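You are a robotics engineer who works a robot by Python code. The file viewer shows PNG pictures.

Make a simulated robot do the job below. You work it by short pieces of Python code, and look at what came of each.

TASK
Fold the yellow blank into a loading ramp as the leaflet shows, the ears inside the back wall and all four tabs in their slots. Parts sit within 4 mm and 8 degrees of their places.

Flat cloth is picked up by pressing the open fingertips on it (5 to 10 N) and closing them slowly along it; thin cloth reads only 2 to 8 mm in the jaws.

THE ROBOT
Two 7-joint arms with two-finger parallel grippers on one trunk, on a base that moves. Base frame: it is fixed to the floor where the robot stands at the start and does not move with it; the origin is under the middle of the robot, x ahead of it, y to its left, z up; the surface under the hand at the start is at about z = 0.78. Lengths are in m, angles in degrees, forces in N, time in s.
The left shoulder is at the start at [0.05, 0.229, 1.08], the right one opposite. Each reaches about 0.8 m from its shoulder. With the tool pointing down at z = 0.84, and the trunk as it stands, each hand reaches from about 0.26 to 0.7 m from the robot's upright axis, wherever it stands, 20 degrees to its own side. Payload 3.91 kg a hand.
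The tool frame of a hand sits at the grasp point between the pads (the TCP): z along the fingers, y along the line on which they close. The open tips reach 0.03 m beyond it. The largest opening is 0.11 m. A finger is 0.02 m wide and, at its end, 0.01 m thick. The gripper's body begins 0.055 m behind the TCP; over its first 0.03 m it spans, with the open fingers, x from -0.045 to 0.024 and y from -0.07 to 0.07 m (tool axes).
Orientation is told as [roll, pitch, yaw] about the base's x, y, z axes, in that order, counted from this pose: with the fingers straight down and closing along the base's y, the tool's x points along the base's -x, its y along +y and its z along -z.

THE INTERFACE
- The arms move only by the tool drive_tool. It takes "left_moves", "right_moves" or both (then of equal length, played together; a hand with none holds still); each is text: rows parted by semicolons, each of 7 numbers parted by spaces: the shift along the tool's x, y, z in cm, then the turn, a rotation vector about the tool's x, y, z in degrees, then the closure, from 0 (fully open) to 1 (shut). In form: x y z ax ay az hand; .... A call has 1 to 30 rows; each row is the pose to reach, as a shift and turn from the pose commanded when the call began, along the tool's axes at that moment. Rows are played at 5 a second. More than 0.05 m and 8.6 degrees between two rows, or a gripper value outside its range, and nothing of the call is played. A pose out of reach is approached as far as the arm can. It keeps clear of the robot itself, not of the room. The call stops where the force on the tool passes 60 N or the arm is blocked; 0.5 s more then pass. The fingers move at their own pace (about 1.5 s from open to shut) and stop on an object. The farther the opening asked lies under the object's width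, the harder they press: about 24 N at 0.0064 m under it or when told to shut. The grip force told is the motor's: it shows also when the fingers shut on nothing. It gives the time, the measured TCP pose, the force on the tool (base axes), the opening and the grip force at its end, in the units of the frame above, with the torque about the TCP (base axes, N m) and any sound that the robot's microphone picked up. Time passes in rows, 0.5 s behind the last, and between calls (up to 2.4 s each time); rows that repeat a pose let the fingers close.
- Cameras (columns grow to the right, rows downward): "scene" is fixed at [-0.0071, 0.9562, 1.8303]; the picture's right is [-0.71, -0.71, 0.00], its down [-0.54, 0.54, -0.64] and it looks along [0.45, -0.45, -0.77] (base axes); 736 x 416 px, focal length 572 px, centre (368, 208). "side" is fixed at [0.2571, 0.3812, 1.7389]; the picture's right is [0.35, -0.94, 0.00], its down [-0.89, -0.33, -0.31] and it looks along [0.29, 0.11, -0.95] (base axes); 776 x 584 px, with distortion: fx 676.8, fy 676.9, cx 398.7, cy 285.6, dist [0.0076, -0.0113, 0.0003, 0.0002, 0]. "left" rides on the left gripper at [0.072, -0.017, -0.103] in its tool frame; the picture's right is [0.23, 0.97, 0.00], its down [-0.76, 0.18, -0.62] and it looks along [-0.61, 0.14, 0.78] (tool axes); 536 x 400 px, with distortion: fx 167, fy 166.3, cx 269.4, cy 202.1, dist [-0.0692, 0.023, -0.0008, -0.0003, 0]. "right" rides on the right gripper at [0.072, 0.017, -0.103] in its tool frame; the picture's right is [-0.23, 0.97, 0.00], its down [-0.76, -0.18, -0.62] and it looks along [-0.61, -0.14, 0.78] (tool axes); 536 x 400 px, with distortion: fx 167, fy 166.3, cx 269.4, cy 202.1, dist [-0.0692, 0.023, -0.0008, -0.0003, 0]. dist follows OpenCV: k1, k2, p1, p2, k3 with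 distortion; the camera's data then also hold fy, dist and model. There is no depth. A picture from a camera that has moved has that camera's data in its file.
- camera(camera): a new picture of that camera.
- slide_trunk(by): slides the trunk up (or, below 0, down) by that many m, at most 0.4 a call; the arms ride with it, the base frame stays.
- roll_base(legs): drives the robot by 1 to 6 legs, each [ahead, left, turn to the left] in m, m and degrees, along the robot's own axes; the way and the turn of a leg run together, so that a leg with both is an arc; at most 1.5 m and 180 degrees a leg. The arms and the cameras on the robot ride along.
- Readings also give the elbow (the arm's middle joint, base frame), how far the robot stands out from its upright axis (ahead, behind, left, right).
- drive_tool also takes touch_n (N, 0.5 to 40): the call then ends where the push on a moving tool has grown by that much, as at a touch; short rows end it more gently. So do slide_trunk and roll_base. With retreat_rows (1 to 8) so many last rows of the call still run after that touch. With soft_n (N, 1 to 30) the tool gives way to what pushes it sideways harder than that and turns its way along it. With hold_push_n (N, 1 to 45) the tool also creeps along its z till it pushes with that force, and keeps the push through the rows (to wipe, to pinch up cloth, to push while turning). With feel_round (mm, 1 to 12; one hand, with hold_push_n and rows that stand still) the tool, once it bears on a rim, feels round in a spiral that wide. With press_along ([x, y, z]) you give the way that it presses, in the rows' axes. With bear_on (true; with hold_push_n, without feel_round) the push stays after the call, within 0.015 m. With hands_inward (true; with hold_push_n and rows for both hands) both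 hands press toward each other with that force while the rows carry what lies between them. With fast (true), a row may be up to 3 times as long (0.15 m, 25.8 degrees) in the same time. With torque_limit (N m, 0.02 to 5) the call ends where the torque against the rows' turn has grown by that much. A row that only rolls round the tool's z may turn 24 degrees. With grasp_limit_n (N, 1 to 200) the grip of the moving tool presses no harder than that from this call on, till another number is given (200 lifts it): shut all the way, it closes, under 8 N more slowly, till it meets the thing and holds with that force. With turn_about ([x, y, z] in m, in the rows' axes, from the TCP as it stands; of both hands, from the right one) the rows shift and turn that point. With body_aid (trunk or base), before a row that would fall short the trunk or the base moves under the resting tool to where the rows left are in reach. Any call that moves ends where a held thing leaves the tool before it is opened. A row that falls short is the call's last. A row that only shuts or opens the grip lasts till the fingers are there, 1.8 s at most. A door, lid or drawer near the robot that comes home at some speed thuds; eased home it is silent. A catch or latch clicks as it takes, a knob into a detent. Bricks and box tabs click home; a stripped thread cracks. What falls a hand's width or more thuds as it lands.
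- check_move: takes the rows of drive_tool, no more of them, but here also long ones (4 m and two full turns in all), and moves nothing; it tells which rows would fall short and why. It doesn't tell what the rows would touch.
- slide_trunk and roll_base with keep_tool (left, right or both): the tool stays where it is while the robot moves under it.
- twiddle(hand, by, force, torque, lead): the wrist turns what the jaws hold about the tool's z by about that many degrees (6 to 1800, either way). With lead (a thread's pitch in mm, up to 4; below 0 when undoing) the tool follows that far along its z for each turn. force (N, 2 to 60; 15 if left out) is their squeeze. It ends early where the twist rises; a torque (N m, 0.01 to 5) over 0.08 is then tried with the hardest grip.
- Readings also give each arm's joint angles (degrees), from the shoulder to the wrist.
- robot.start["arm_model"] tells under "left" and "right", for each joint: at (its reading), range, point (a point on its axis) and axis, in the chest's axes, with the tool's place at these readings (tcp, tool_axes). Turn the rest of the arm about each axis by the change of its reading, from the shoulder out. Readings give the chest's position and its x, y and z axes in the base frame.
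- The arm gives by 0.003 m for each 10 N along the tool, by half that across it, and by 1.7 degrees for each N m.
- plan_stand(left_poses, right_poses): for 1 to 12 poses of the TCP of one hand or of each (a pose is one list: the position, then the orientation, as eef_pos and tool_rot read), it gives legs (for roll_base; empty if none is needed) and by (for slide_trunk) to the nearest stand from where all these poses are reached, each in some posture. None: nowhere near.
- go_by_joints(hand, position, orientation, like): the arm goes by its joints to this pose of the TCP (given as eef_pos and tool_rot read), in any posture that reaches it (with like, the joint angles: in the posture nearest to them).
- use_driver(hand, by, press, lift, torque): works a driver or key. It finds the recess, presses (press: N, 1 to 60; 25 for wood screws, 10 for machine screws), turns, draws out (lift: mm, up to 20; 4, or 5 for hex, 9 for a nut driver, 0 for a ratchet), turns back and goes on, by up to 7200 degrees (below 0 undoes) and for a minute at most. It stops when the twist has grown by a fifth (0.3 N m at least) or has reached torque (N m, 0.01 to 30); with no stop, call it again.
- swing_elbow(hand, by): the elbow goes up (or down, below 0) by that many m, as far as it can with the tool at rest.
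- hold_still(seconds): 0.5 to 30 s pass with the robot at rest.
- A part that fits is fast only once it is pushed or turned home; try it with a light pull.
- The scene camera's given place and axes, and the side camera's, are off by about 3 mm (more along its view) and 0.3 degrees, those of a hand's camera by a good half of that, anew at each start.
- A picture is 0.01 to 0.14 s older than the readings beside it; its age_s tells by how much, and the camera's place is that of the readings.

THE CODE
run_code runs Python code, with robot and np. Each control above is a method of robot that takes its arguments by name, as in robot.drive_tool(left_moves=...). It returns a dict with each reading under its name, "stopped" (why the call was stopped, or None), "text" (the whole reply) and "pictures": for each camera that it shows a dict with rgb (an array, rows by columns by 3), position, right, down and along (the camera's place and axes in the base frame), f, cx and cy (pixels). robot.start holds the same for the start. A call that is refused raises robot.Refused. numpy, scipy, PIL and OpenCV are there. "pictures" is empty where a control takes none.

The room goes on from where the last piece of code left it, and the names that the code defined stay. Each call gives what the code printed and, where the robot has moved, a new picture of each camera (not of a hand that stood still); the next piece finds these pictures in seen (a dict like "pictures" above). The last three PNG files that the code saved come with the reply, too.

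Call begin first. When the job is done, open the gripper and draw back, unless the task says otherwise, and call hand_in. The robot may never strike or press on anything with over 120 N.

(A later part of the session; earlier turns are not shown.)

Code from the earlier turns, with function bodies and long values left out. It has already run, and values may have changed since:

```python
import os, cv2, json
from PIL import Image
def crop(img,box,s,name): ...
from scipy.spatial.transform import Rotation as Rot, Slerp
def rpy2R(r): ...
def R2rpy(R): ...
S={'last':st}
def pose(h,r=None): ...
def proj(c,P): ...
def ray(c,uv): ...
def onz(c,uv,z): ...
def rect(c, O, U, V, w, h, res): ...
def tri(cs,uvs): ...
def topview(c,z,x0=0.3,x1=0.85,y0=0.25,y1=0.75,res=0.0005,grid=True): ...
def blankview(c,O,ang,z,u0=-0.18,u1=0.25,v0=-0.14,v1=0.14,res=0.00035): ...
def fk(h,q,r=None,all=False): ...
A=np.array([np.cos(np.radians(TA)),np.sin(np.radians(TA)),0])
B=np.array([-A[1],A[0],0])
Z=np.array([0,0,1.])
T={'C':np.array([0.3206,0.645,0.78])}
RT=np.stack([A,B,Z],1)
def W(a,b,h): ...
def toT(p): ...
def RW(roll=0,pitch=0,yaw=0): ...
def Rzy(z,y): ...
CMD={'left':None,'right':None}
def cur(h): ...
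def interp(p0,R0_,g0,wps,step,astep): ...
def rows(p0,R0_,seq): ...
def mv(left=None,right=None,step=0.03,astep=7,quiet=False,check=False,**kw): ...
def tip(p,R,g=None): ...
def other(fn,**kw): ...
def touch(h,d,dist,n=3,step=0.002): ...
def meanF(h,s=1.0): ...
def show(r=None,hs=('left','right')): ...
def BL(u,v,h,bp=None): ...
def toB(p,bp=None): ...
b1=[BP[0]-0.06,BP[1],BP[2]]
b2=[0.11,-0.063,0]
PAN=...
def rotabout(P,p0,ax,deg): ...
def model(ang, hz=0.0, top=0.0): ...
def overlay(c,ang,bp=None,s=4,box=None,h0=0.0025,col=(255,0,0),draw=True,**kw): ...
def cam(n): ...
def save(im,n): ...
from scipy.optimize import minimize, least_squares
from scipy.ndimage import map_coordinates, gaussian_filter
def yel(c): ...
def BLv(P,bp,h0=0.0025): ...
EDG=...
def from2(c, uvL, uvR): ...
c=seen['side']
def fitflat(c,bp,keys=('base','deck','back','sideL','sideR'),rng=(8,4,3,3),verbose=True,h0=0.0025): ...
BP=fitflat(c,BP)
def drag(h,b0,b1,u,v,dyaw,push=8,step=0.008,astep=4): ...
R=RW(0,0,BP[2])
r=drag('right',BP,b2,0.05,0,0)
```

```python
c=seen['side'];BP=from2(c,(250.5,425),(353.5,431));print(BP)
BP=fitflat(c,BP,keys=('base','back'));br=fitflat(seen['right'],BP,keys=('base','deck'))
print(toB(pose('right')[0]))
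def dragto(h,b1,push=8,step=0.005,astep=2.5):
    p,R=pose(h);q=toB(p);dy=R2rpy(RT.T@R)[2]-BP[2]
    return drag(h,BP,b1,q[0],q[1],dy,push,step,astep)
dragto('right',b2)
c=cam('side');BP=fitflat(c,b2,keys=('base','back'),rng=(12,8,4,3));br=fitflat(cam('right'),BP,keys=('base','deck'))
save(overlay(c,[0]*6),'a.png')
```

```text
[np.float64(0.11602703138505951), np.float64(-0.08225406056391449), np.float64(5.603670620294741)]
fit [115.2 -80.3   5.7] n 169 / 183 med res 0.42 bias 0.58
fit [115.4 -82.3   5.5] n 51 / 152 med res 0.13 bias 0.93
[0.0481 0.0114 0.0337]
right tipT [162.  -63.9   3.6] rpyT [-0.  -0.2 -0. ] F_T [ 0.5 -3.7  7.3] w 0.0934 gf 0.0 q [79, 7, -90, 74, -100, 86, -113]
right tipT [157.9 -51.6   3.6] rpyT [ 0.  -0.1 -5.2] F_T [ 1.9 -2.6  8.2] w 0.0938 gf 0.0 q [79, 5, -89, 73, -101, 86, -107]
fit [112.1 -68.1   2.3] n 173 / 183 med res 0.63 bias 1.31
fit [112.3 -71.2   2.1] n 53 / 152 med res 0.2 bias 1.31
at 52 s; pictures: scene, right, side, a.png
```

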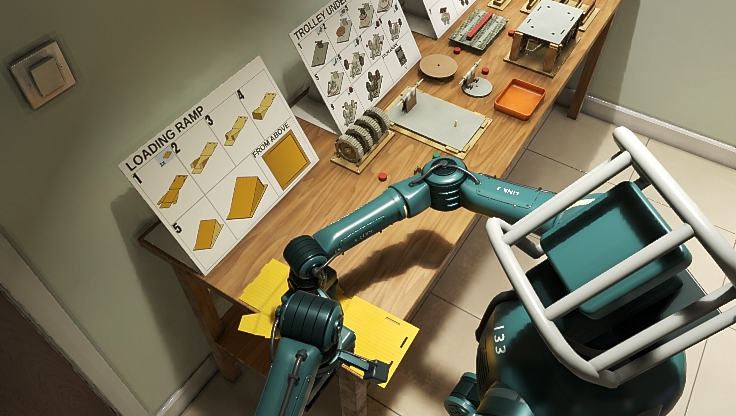

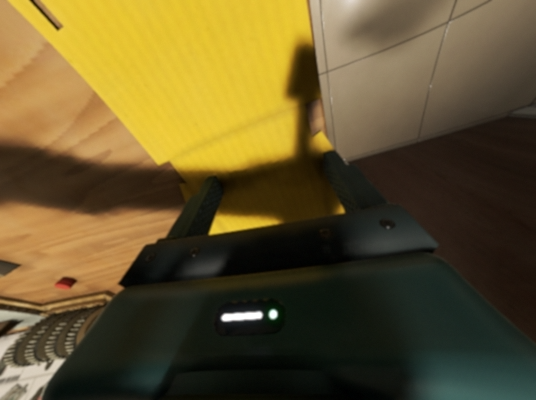

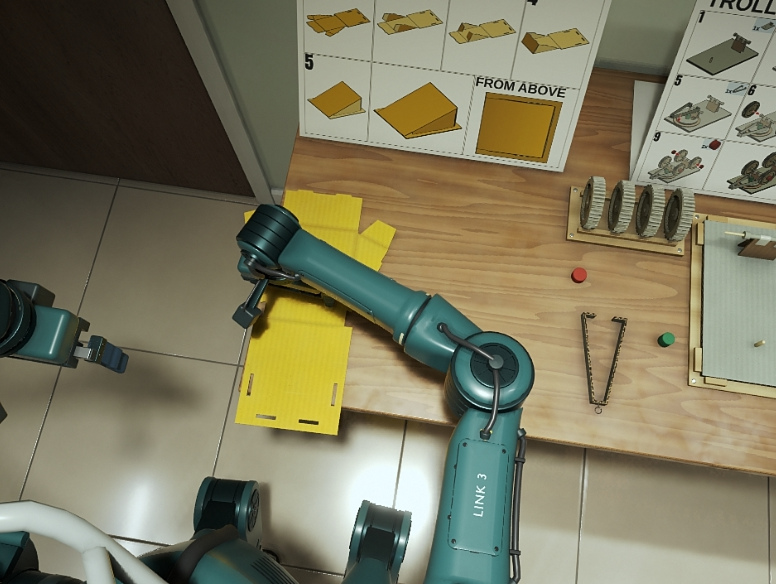

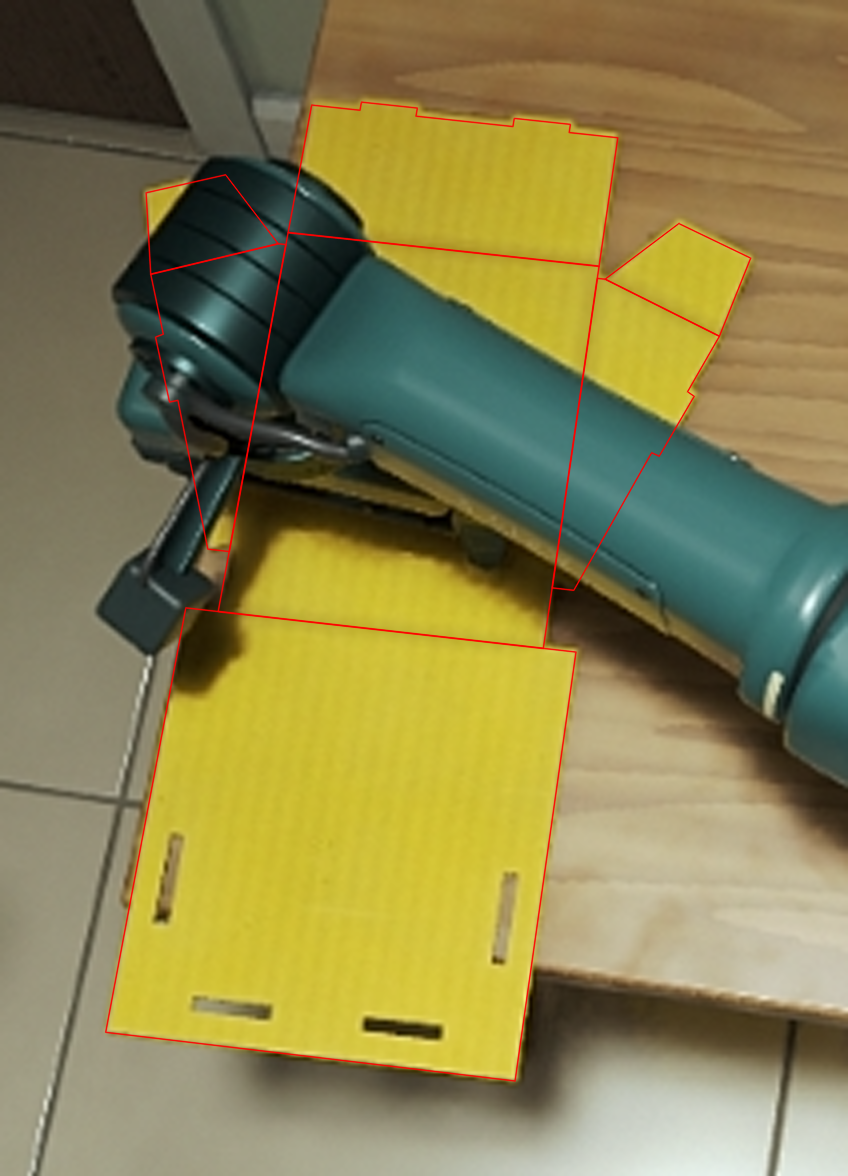

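```python
p,R=pose('right');CMD['right']=None
mv(right=[(p+0.03*Z,R)],step=0.01)
R=RW(0,0,0)
mv(right=[tip(BL(0.10,-0.025,0.03),R,1.0)]*6+[tip(BL(0.10,-0.025,0.008),R,1.0)],step=0.015)
def Udir(bp=None):
    bp=bp or BP;t=np.radians(bp[2]);U=A*np.cos(t)+B*np.sin(t);return U,np.cross(Z,U)
def pushR(out,phi):
    # fingers point against 'out' and down by phi, camera on top
    z=-out*np.cos(np.radians(phi))-Z*np.sin(np.radians(phi))
    return Rzy(z,np.cross(Z,out))
U,V=Udir();RL=pushR(V,35);print(RL,R2rpy(RT.T@RL))
w=[tip(BL(0.112,0.16,0.10),RL,1.0),tip(BL(0.112,0.16,-0.02),RL,1.0)]
mv(left=w,check=True)
```

```text
right tipT [156.9 -50.7  29.6] rpyT [ 0.   0.  -5.7] F_T [0.8 0.5 0.3] w 0.094 gf 0.0 q [81, 6, -88, 74, -99, 89, -106]
right tipT [210.9 -87.9   3.1] rpyT [-0.   0.5 -0.3] F_T [-0.5  0.1  1.3] w 0.0 gf 19.0 q [80, 6, -89, 61, -99, 86, -125]
[[ 0.1373 -0.9709  0.1961]
 [-0.5569 -0.2394 -0.7953]
 [ 0.8192 -0.     -0.5736]] [-0.     55.     92.2507]
every row is in reach
at 56 s; pictures: scene, right, side
```

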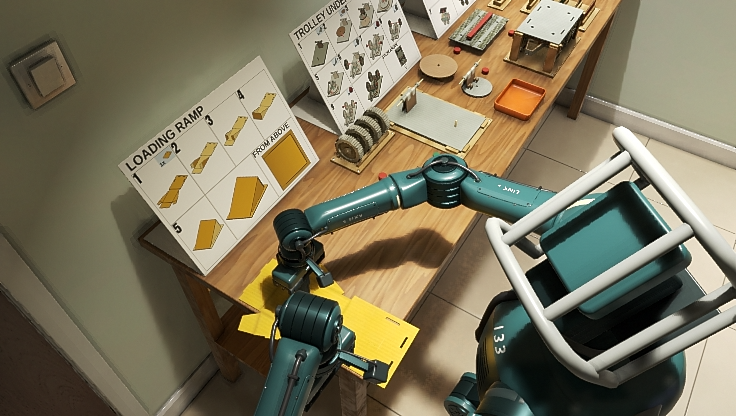

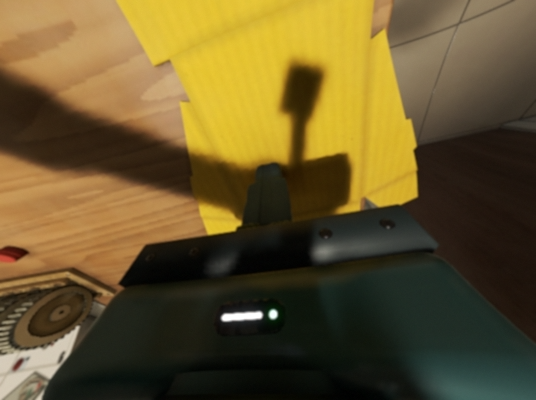

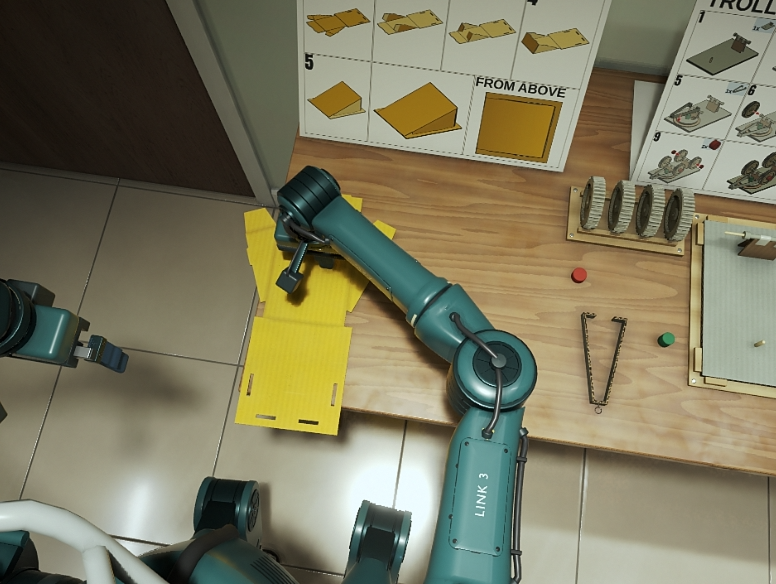

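```python
def cur(h):
    p,R=pose(h)
    if CMD[h] is not None:
        e=np.linalg.norm(CMD[h][0]-p);F=np.linalg.norm(S['last'][h+'_wrist_force'])
        if e<0.002+0.0005*max(0,F-1.0): return CMD[h]
    return p,R
def hold(h,n):
    CMD[h]=None;p,R=pose(h);return mv(**{h:[(p,R)]*6},hold_push_n=n,bear_on=True)
hold('right',12)
mv(left=w)
show()
```

```text
right tipT [210.9 -87.9   2.8] rpyT [ 0.   0.2 -0.2] F_T [-2.  -2.  12.2] w 0.0 gf 18.8 q [80, 6, -89, 61, -99, 85, -125]
left tipT [216.9  96.  -20.9] rpyT [-0.4 54.9 91.7] F_T [-0.4  1.  -0.9] w 0.0 gf 19.1 q [62, 44, -80, 62, 136, -63, 86]
left tipT [216.9  96.  -20.9] rpyT [-0.4 54.9 91.7] F_T [-0.4  1.  -0.9] w 0.0 gf 19.1 q [62, 44, -80, 62, 136, -63, 86]
right tipT [211.  -87.9   2.8] rpyT [ 0.   0.2 -0.2] F_T [-1.2 -1.9 10.3] w 0.0 gf 18.6 q [80, 5, -89, 61, -99, 85, -125]
at 61 s; pictures: scene, left, side
```

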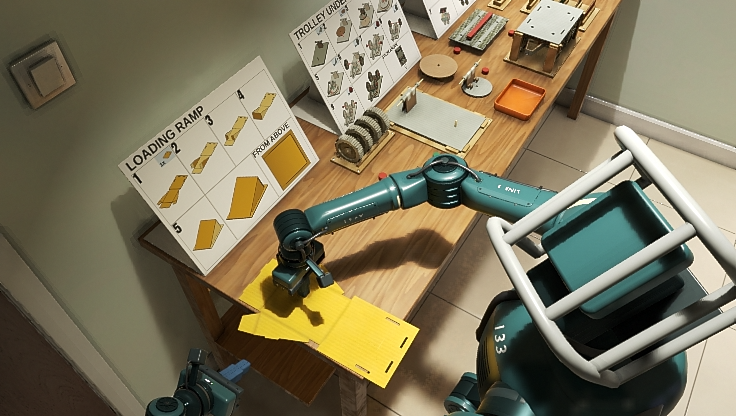

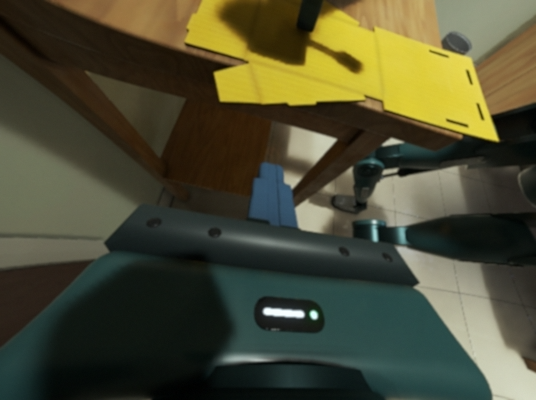

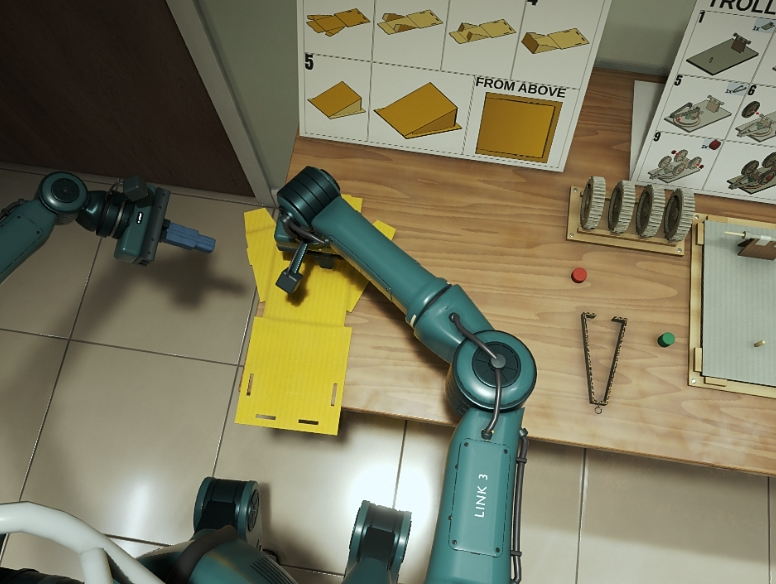

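```python
print(fitflat(seen['left'],BP,keys=('base','deck','sideL')),fitflat(seen['scene'],BP,keys=('base','deck','sideL')),fitflat(seen['side'],BP,keys=('base','deck','sideL')))
def corner(p,R,g=None): return tip(p-0.010*R[:,0],R,g)
def arcpt(O,out,th,r,t=0.0016):
    th=np.radians(th);return O+out*(r*np.cos(th)+t*np.sin(th))+Z*(r*np.sin(th)-t*np.cos(th))
U,V=Udir();O=BL(0.112,0.060,0.001)
mv(left=[corner(O+V*0.06-Z*0.03,RL),corner(O+V*0.032-Z*0.02,RL)],step=0.01)
for ths in ([-25,-15,-5,5,15],[25,35,45,55]):
    mv(left=[corner(arcpt(O,V,t,0.031),RL) for t in ths],step=0.004);print(meanF('left'))
c1=cam('left');s1=cam('scene')
mv(left=[corner(arcpt(O,V,55,0.031)+V*0.045,RL)],step=0.006)
save(np.hstack([overlay(c1,[55,0,0,0,0,0],box=(150,0,420,200),s=2),overlay(cam('left'),[30,0,0,0,0,0],box=(150,0,420,200),s=2)]),'a.png')
```

```text
fit [103.  -70.2   1.2] n 90 / 169 med res 0.52 bias -0.89
fit [107.5 -70.4   2.8] n 150 / 169 med res 0.45 bias 1.36
fit [111.4 -68.3   2.1] n 169 / 169 med res 0.53 bias 0.84
[0.1030096336341342, -0.07015219102640183, 1.204526379170192] [0.10750622767445124, -0.07039367343567894, 2.7500238463388755] [0.111366612071461, -0.06831835260189675, 2.0843807589195578]
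left tipT [221.1  35.1 -28.5] rpyT [-0.3 55.1 91.7] F_T [ 0.2 -0.6 -0.6] w 0.0 gf 18.7 q [62, 39, -80, 64, 132, -57, 92]
left tipT [220.5  32.9  -3.7] rpyT [-0.2 54.9 91.8] F_T [ 0.3  1.6 -2.9] w 0.0 gf 18.7 q [64, 40, -80, 68, 131, -57, 96]
[ 0.2614  1.2734 -1.3   ]
left tipT [220.6  21.6  18.6] rpyT [ 0.4 55.  93. ] F_T [-1.2  2.  -1.8] w 0.0 gf 18.5 q [67, 41, -82, 71, 132, -56, 100]
[ 0.3645  2.2731 -1.1   ]
left tipT [219.9  66.6  19.1] rpyT [ 0.4 55.  92.9] F_T [ 0.3  0.  -0.6] w 0.0 gf 18.4 q [66, 45, -80, 70, 134, -60, 95]
at 72 s; pictures: scene, left, side, a.png
```

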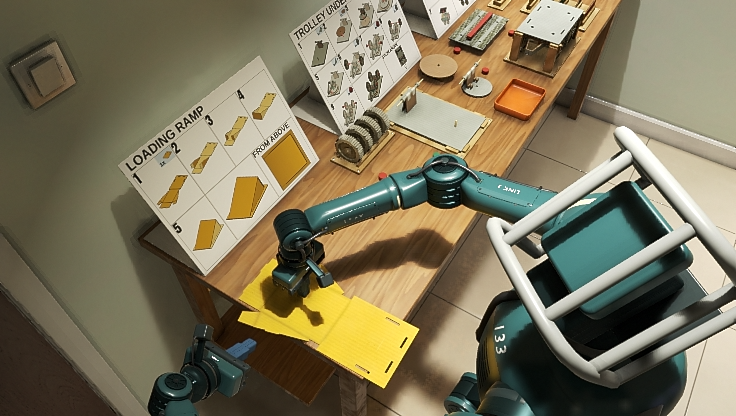

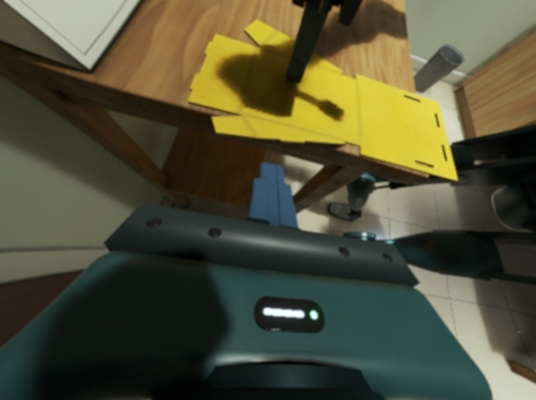

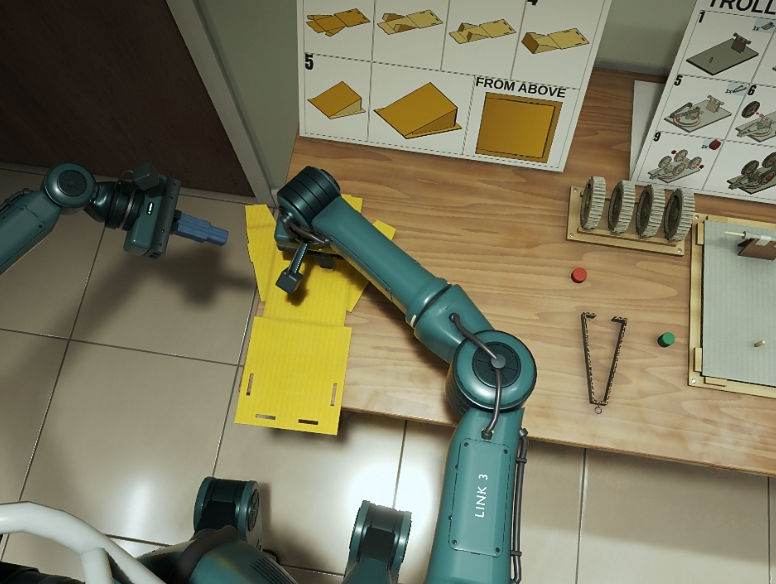

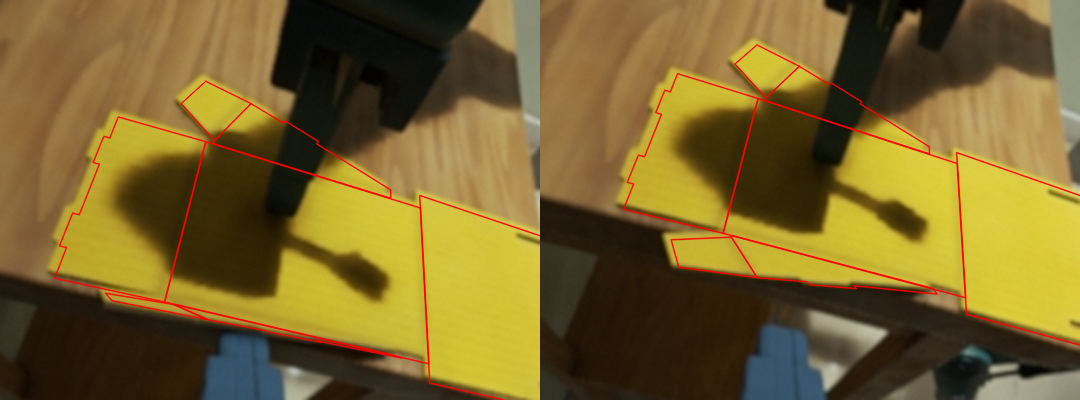

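```python
def sweep(h,O,out,R,t0,t1,r=0.031,step=0.004,dwell=0,**kw):
    n=max(1,int(np.ceil(abs(t1-t0)/7)))
    w=[corner(arcpt(O,out,t,r),R) for t in np.linspace(t0,t1,n+1)]
    return mv(**{h:w+[w[-1]]*dwell},step=step,**kw)
def cornerang(h,O,out,t=0.0016):
    p,R=pose(h);q=p+0.03*R[:,2]+0.01*R[:,0]-O;x=q@out;z=q[2];r=np.hypot(x,z)
    return np.degrees(np.arctan2(z,x)+np.arcsin(t/r)),r
mv(left=[corner(arcpt(O,V,15,0.031)+V*0.03,RL)],step=0.008,quiet=True)
sweep('left',O,V,RL,15,100);print(meanF('left'),cornerang('left',O,V))
c1=cam('left');s1=cam('side')
sweep('left',O,V,RL,100,55);mv(left=[corner(arcpt(O,V,55,0.031)+V*0.02+Z*0.01,RL)],step=0.006)
c2=cam('left');s2=cam('side')
save(np.hstack([overlay(c1,[100,0,0,0,0,0],box=(150,40,400,220),s=2.5),overlay(c2,[75,0,0,0,0,0],box=(150,40,400,220),s=2.5)]),'a.png')
save(np.hstack([overlay(s1,[100,0,0,0,0,0],box=(230,180,330,330),s=6),overlay(s2,[75,0,0,0,0,0],box=(230,180,330,330),s=6)]),'b.png')
```

```text
left tipT [223.2   0.3  23.7] rpyT [-0.7 55.  91.6] F_T [0.1 2.5 1.1] w 0.0 gf 18.9 q [68, 39, -82, 72, 131, -54, 102]
[0.1887 2.4113 1.9   ] (np.float64(97.12833699311047), np.float64(0.030967019273166977))
left tipT [222.4  21.3  17.3] rpyT [-0.5 54.9 91.6] F_T [ 0.7  0.1 -0.1] w 0.0 gf 19.3 q [67, 41, -81, 71, 131, -56, 99]
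left tipT [221.9  42.   27.1] rpyT [-0.5 54.9 91.6] F_T [-0.4 -0.8  0.3] w 0.0 gf 19.0 q [67, 43, -80, 71, 132, -59, 98]
at 82 s; pictures: scene, left, side, a.png, b.png
```

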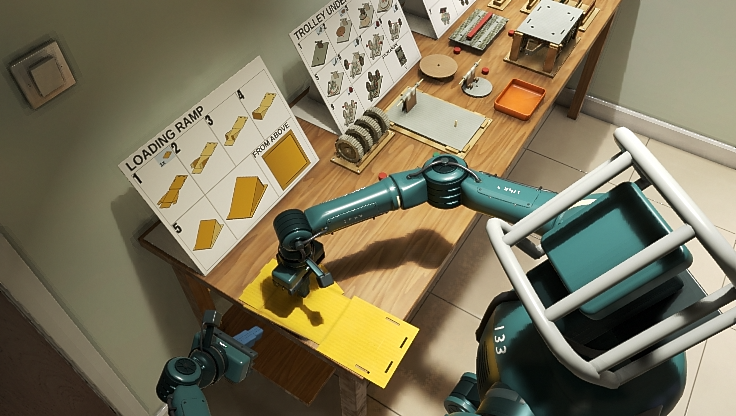

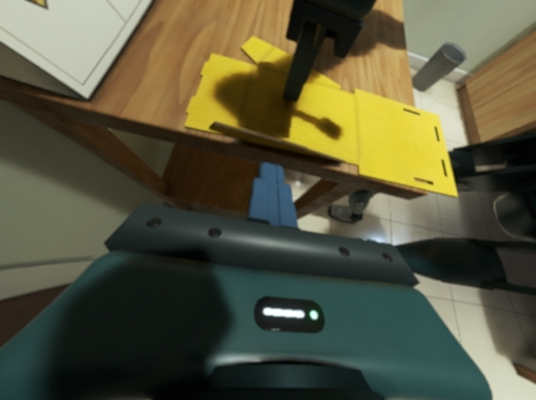

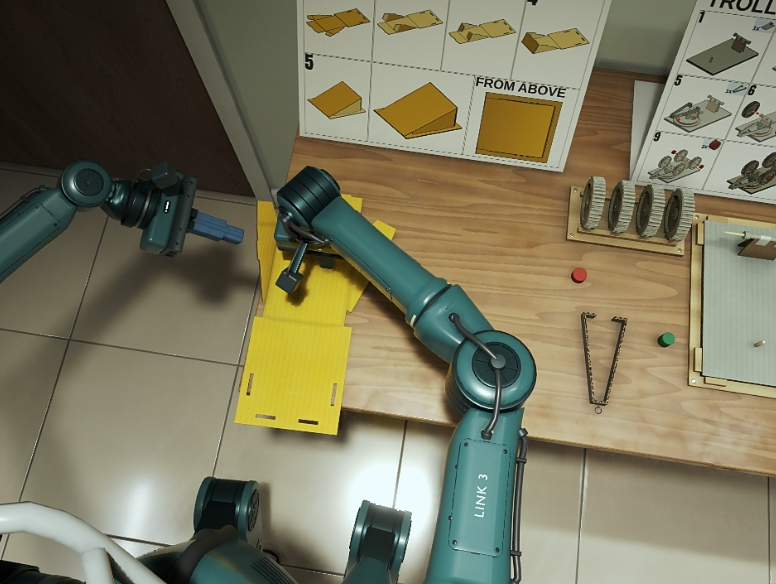

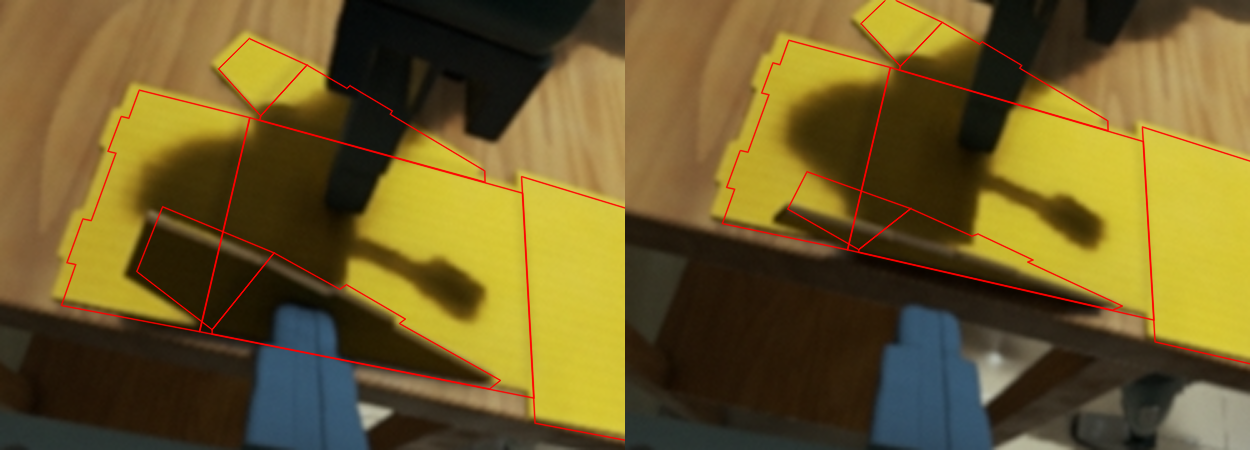

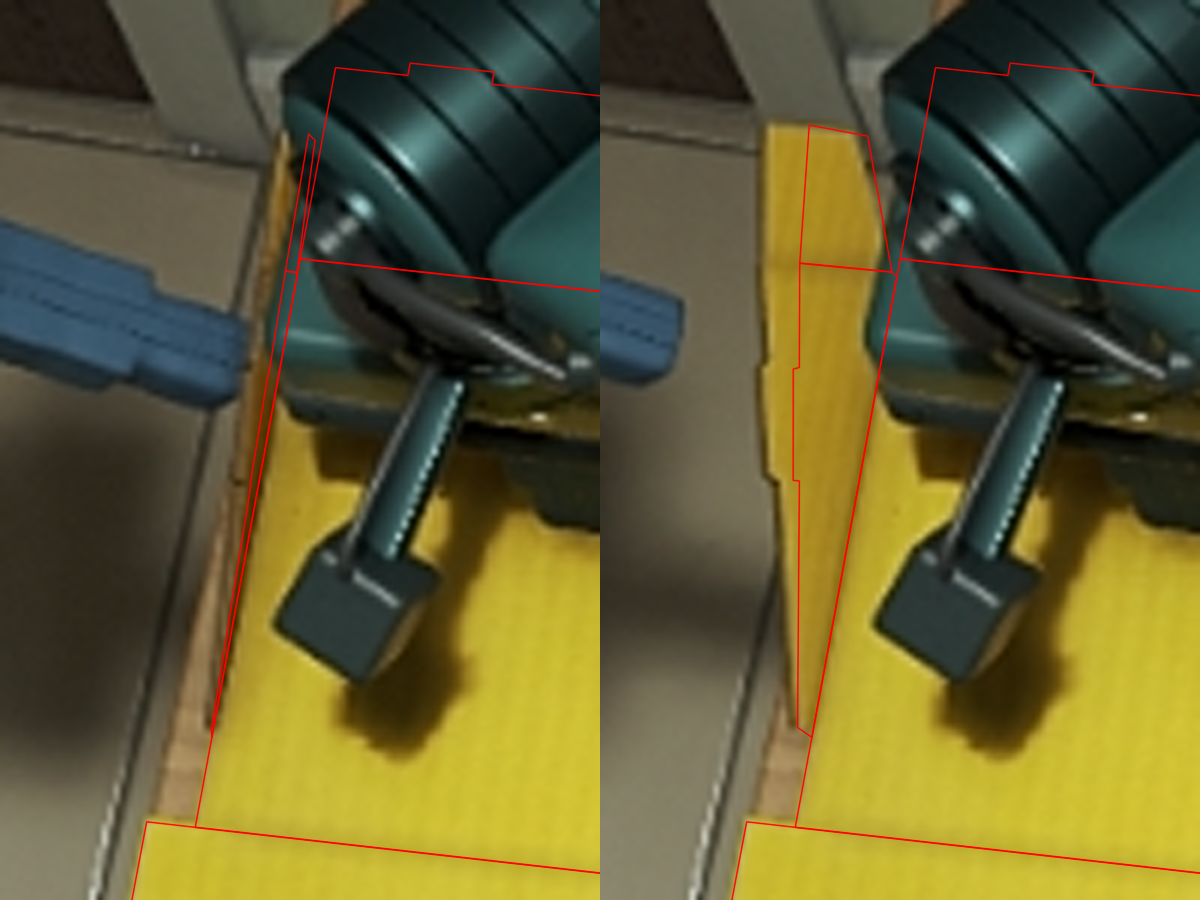

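```python
TH=3.0
def wallpts(side,ang,us,face=-TH,main=0):
    # points of the wall's free edge (beside the tab), on the given face
    P=np.array([(u,59.2+0.389*u,face) for u in us],float)
    P=rotabout(P,np.array([0,60,-TH/2]),[1,0,0],ang)*[1,side,1]
    return rotabout(P,np.array([0,0,-TH/2]),[0,-1,0],main)
def profile(c,fn,angs,bp=None):
    rgb=c['rgb'].astype(float);out=[]
    for a in angs:
        uv=proj(c,BLv(fn(a),bp or BP))
        out.append([map_coordinates(rgb[...,k],uv[:,::-1].T,order=3,prefilter=True).mean() for k in range(3)])
    return np.array(out)
def subcam(c,box):
    d=dict(c);d['rgb']=c['rgb'][box[1]:box[3],box[0]:box[2]];d['cx']=c['cx']-box[0];d['cy']=c['cy']-box[1];return d
def profile(c,fn,angs,bp=None):
    rgb=c['rgb'].astype(np.float32)
    uv=np.stack([proj(c,BLv(fn(a),bp or BP)) for a in angs]).astype(np.float32)
    im=cv2.remap(rgb,uv[...,0],uv[...,1],cv2.INTER_CUBIC)
    return im.mean(1),im
US=np.concatenate([np.arange(60,77,1.),np.arange(107,160,1.)])
def plotprof(items,name,Wd=1000,Hh=220):
    ims=[]
    for angs,pr,label in items:
        im=np.full((Hh,Wd,3),255,np.uint8);X=(angs-angs[0])/(angs[-1]-angs[0])*(Wd-1)
        for a in np.arange(np.ceil(angs[0]/2)*2,angs[-1],2):
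            x=int((a-angs[0])/(angs[-1]-angs[0])*(Wd-1));cv2.line(im,(x,0),(x,Hh),(220,220,220),1);cv2.putText(im,'%g'%a,(x-8,Hh-4),0,0.38,(0,0,0),1)
        for k,col in enumerate([(255,0,0),(0,160,0),(0,0,255)]):
            cv2.polylines(im,[np.stack([X,Hh-15-pr[:,k]/255*(Hh-20)],1).astype(np.int32)],False,col,1,cv2.LINE_AA)
        cv2.putText(im,label,(5,14),0,0.5,(0,0,0),1);ims.append(im)
    save(np.vstack(ims),name)
BP=fitflat(s2,BP,keys=('base',))
a1=np.arange(80,112,0.1);a2=np.arange(52,84,0.1)
f=lambda a:wallpts(1,a,US)
plotprof([(a1,profile(s1,f,a1)[0],'side, pushed'),(a2,profile(s2,f,a2)[0],'side, free'),(a1,profile(c1,f,a1)[0],'hand, pushed'),(a2,profile(c2,f,a2)[0],'hand, free')],'a.png')
```

```text
fit [111.5 -67.9   2.2] n 144 / 144 med res 0.47 bias 0.87
at 82 s; pictures: a.png
```

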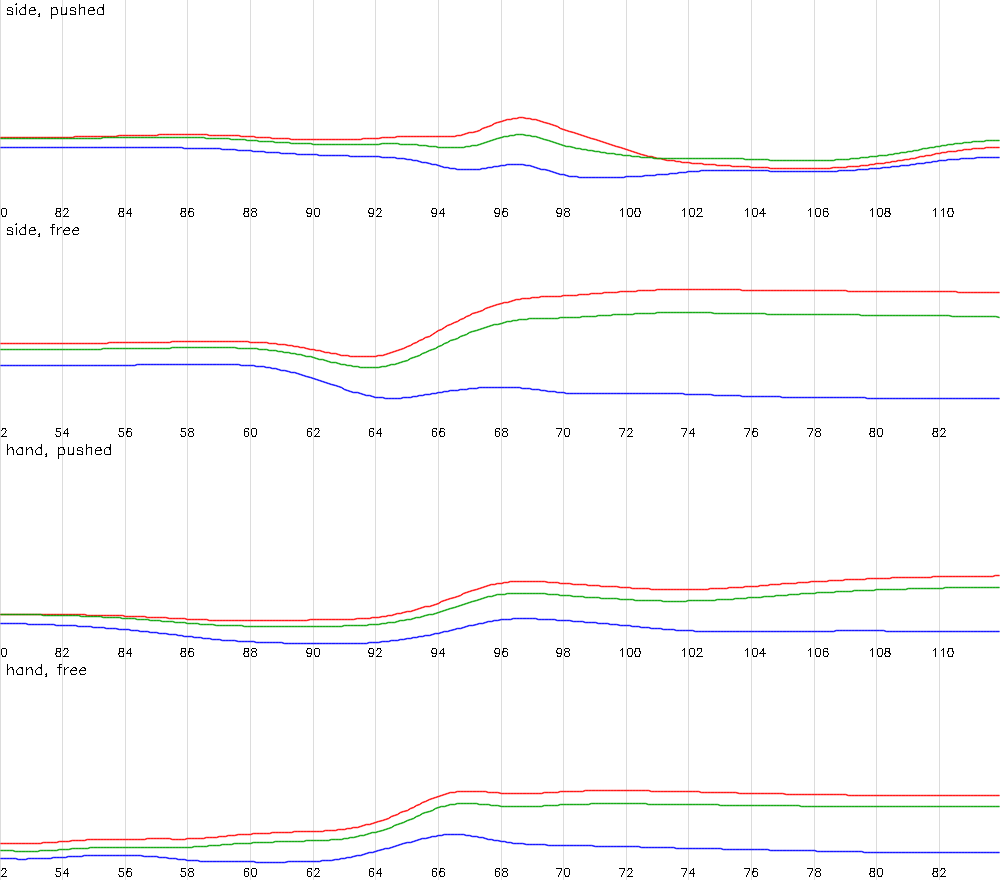

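```python
def meas(items,name='a.png',side=1,us=None,span=14):
    out=[]
    for c,a0,label in items:
        an=np.arange(a0-span,a0+span,0.1)
        out.append((an,profile(c,lambda a:wallpts(side,a,US if us is None else us,-TH/2),an)[0],label))
    plotprof(out,name,Hh=170)
other('hold_still',seconds=10);c3=cam('left')
mv(left=[corner(arcpt(O,V,55,0.031),RL)],step=0.008,quiet=True)
sweep('left',O,V,RL,55,114);print(meanF('left'),cornerang('left',O,V))
c4=cam('left');s4=cam('side')
sweep('left',O,V,RL,114,70);mv(left=[corner(arcpt(O,V,70,0.031)+V*0.005+Z*0.03,RL)],step=0.006)
c5=cam('left');s5=cam('side')
meas([(c2,66,'hand before'),(c3,66,'hand 10 s later'),(c4,112,'hand pushed'),(c5,80,'hand free'),(s5,80,'side free')])
save(np.hstack([overlay(c4,[112,0,0,0,0,0],box=(150,40,400,220),s=2.5,hz=-1.5),overlay(c5,[80,0,0,0,0,0],box=(150,60,400,240),s=2.5,hz=-1.5)]),'b.png')
```

```text
left tipT [222.6  -8.1  21.9] rpyT [ 0.  55.2 92.4] F_T [-1.1  2.4  0.4] w 0.0 gf 18.4 q [68, 38, -84, 72, 131, -53, 103]
[0.4022 1.9592 0.5   ] (np.float64(112.40591204190194), np.float64(0.030847405973763786))
left tipT [220.3  13.9  21.4] rpyT [ 0.1 55.2 92.5] F_T [-0.9  0.1  0.2] w 0.0 gf 19.2 q [68, 41, -82, 72, 132, -55, 101]
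left tipT [219.3  17.9  51.3] rpyT [ 0.  55.2 92.5] F_T [ 0.2 -0.9 -0.3] w 0.0 gf 18.7 q [70, 43, -82, 75, 131, -56, 104]
at 100 s; pictures: scene, left, side, a.png, b.png
```

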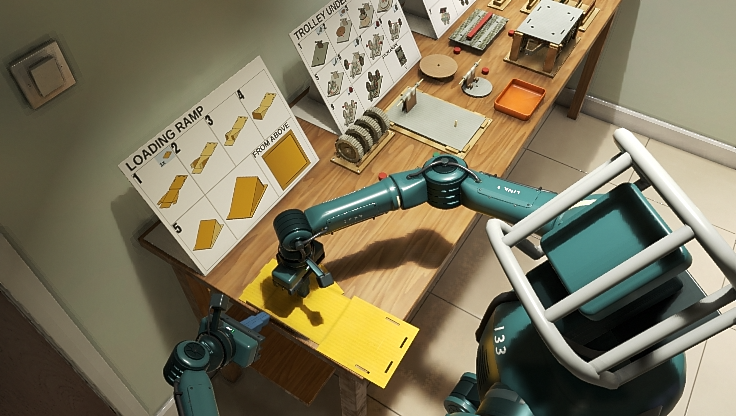

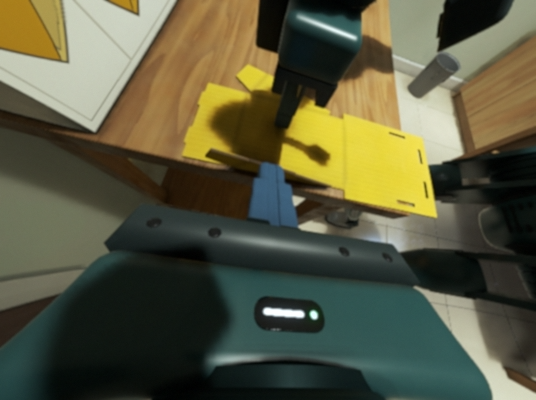

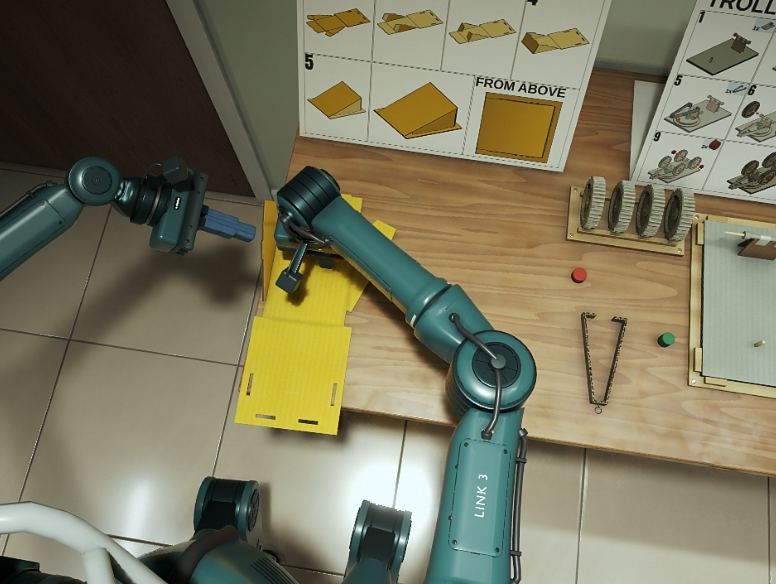

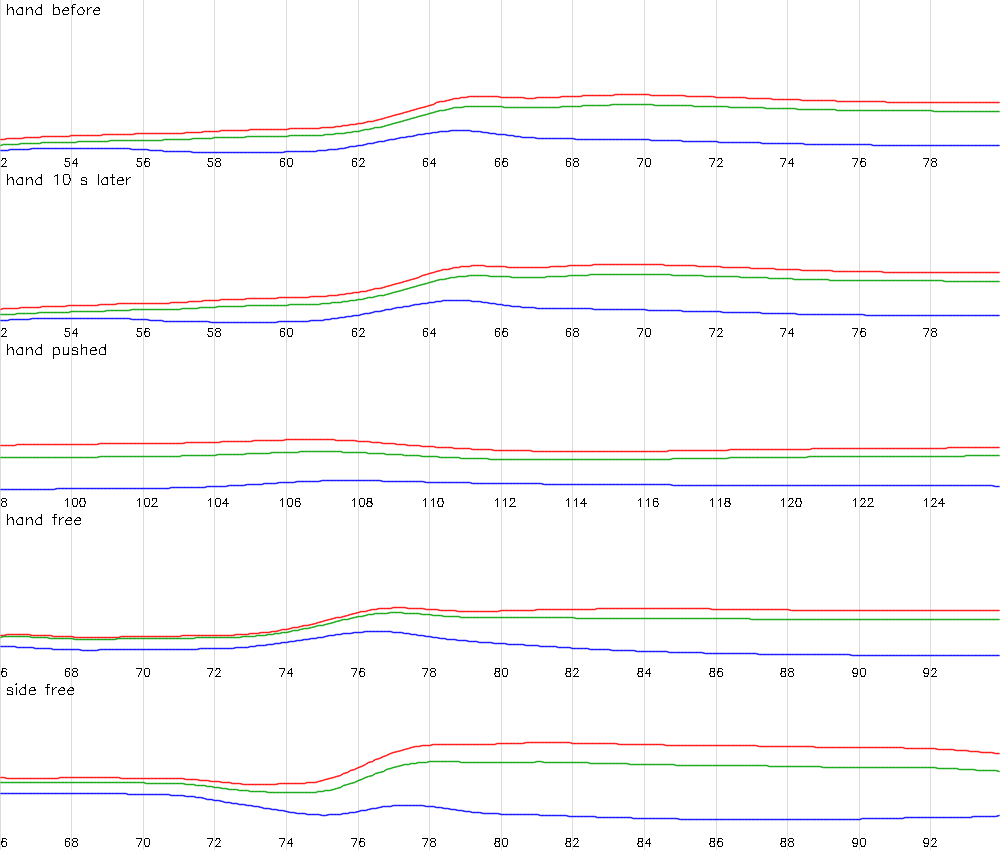

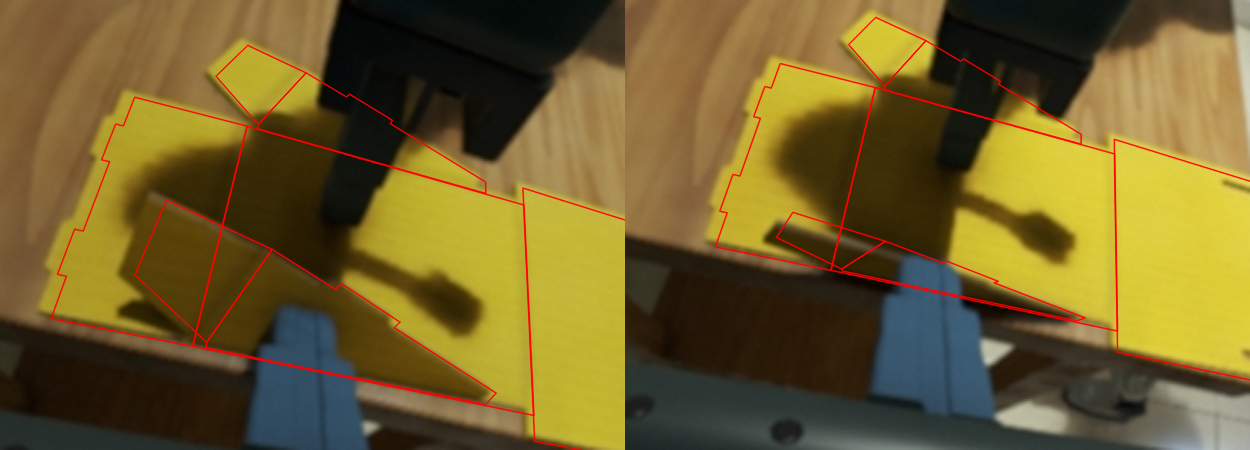

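```python
RL=pushR(V,43)
def pushto(h,O,out,R,th,r=0.031,t0=70):
    mv(**{h:[corner(arcpt(O,out,t0,r),R)]},step=0.008,quiet=True)
    sweep(h,O,out,R,t0,th,r,dwell=3,quiet=True);print('F',meanF(h),'corner',cornerang(h,O,out))
    cp=cam(h)
    sweep(h,O,out,R,th,t0,r,quiet=True)
    return cp
c4=pushto('left',O,V,RL,124)
mv(left=[corner(arcpt(O,V,70,0.031)+V*0.01+Z*0.005,RL)],step=0.006)
c5=cam('left');s5=cam('side')
meas([(c4,120,'hand pushed'),(c5,86,'hand free'),(s5,86,'side free'),(cam('right'),86,'right free')])
save(np.hstack([overlay(c4,[120,0,0,0,0,0],box=(150,40,400,220),s=2.5,hz=-1.5),overlay(c5,[86,0,0,0,0,0],box=(150,60,400,240),s=2.5,hz=-1.5)]),'b.png')
```

```text
F [0.5604 2.2329 0.9   ] corner (np.float64(122.54992490896105), np.float64(0.031530783049513726))
left tipT [219.9  25.   26.7] rpyT [-0.3 47.2 92.3] F_T [ 0.7 -0.4  0.1] w 0.0 gf 18.9 q [72, 41, -86, 75, 124, -56, 108]
at 108 s; pictures: scene, left, side, a.png, b.png
```

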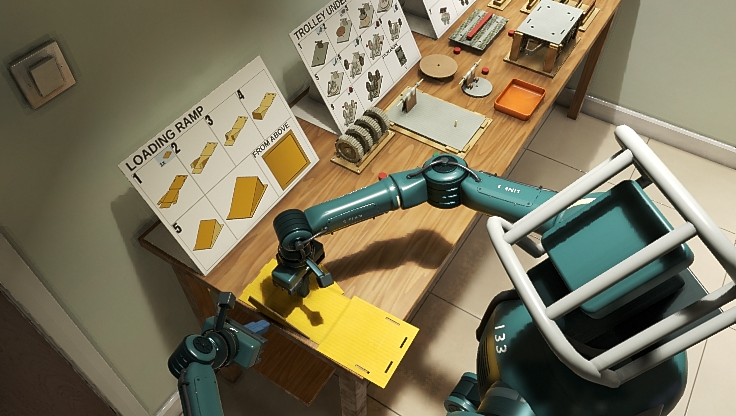

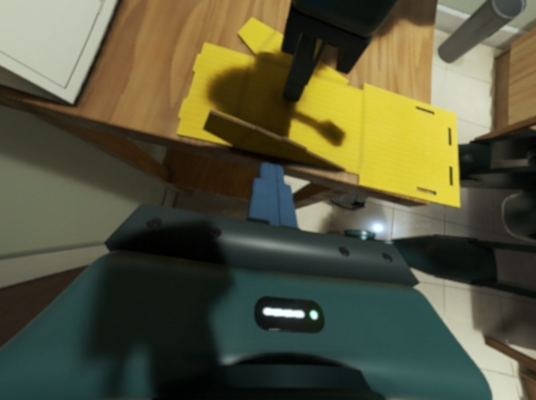

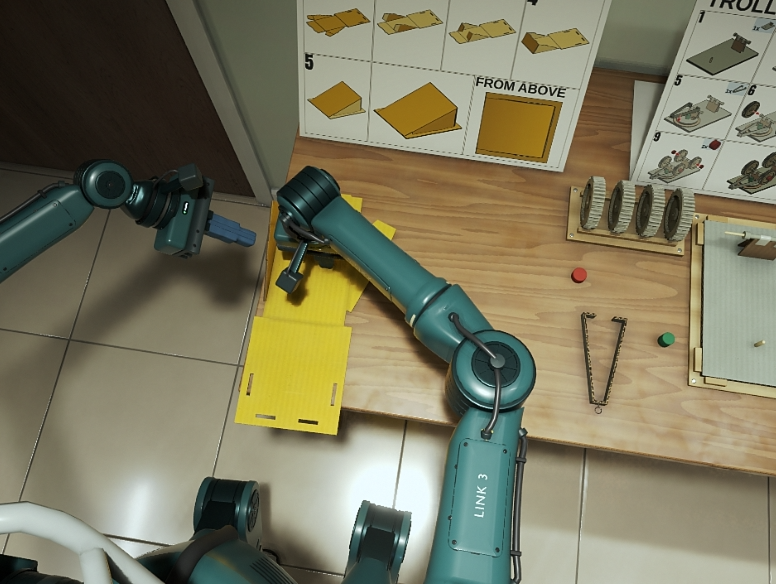

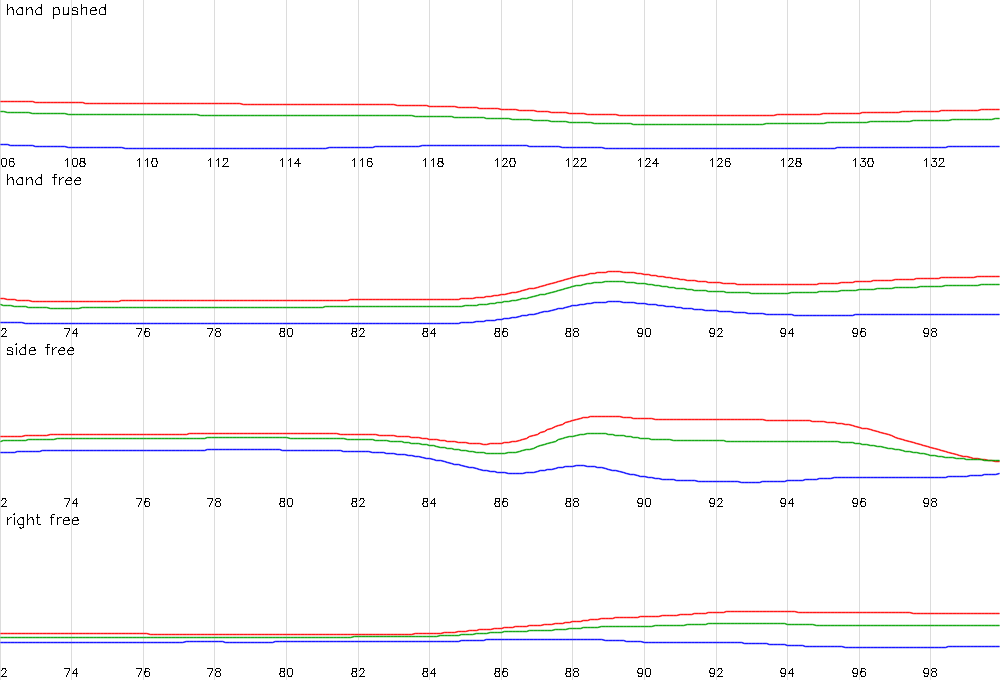

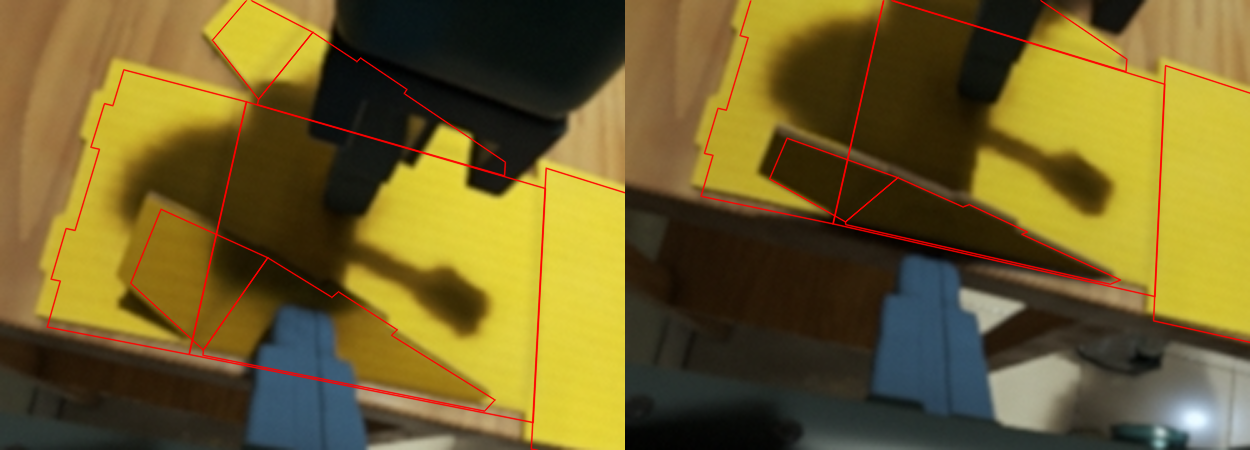

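```python
mv(left=[tip(BL(0.112,0.20,0.08),RL)])
p,R=pose('right');CMD['right']=None
mv(right=[(p+0.02*Z,R)],step=0.007)
R=RW(0,0,BP[2])
mv(right=[tip(BL(0.10,-0.02,0.075),R,0.75),tip(BL(0.115,0.060,0.075),R)],step=0.015)
mv(right=[tip(BL(0.115,0.060,0.075),R)]*2+[tip(BL(0.115,0.0605,0.018),R)],step=0.008)
save(overlay(cam('right'),[89,0,0,0,0,0],box=(130,40,400,240),s=4,hz=-1.5),'a.png')
```

```text
left tipT [213.5 137.7  80.1] rpyT [-0.3 47.4 92.4] F_T [-0.5  0.6  0.1] w 0.0 gf 18.4 q [76, 53, -82, 74, 129, -69, 101]
right tipT [210.6 -87.   16.9] rpyT [-0.1  0.4 -0.3] F_T [0.2 0.6 0. ] w 0.0 gf 18.8 q [81, 6, -88, 62, -98, 86, -124]
right tipT [223.8  -2.8  75.5] rpyT [0.2 0.  2.1] F_T [ 0.  -0.4 -0.3] w 0.0281 gf 0.0 q [87, -12, -86, 39, -95, 90, -131]
right tipT [225.2  -4.6  18.2] rpyT [ 0.3 -0.1  2.1] F_T [0.4 0.2 0.5] w 0.0281 gf 0.0 q [82, -14, -89, 35, -97, 85, -133]
code11:38: RuntimeWarning: invalid value encountered in cast
  cv2.polylines(im,[np.round(q*16).astype(np.int32)],True,col,1,cv2.LINE_AA,4)
at 115 s; pictures: scene, right, left, side, a.png
```

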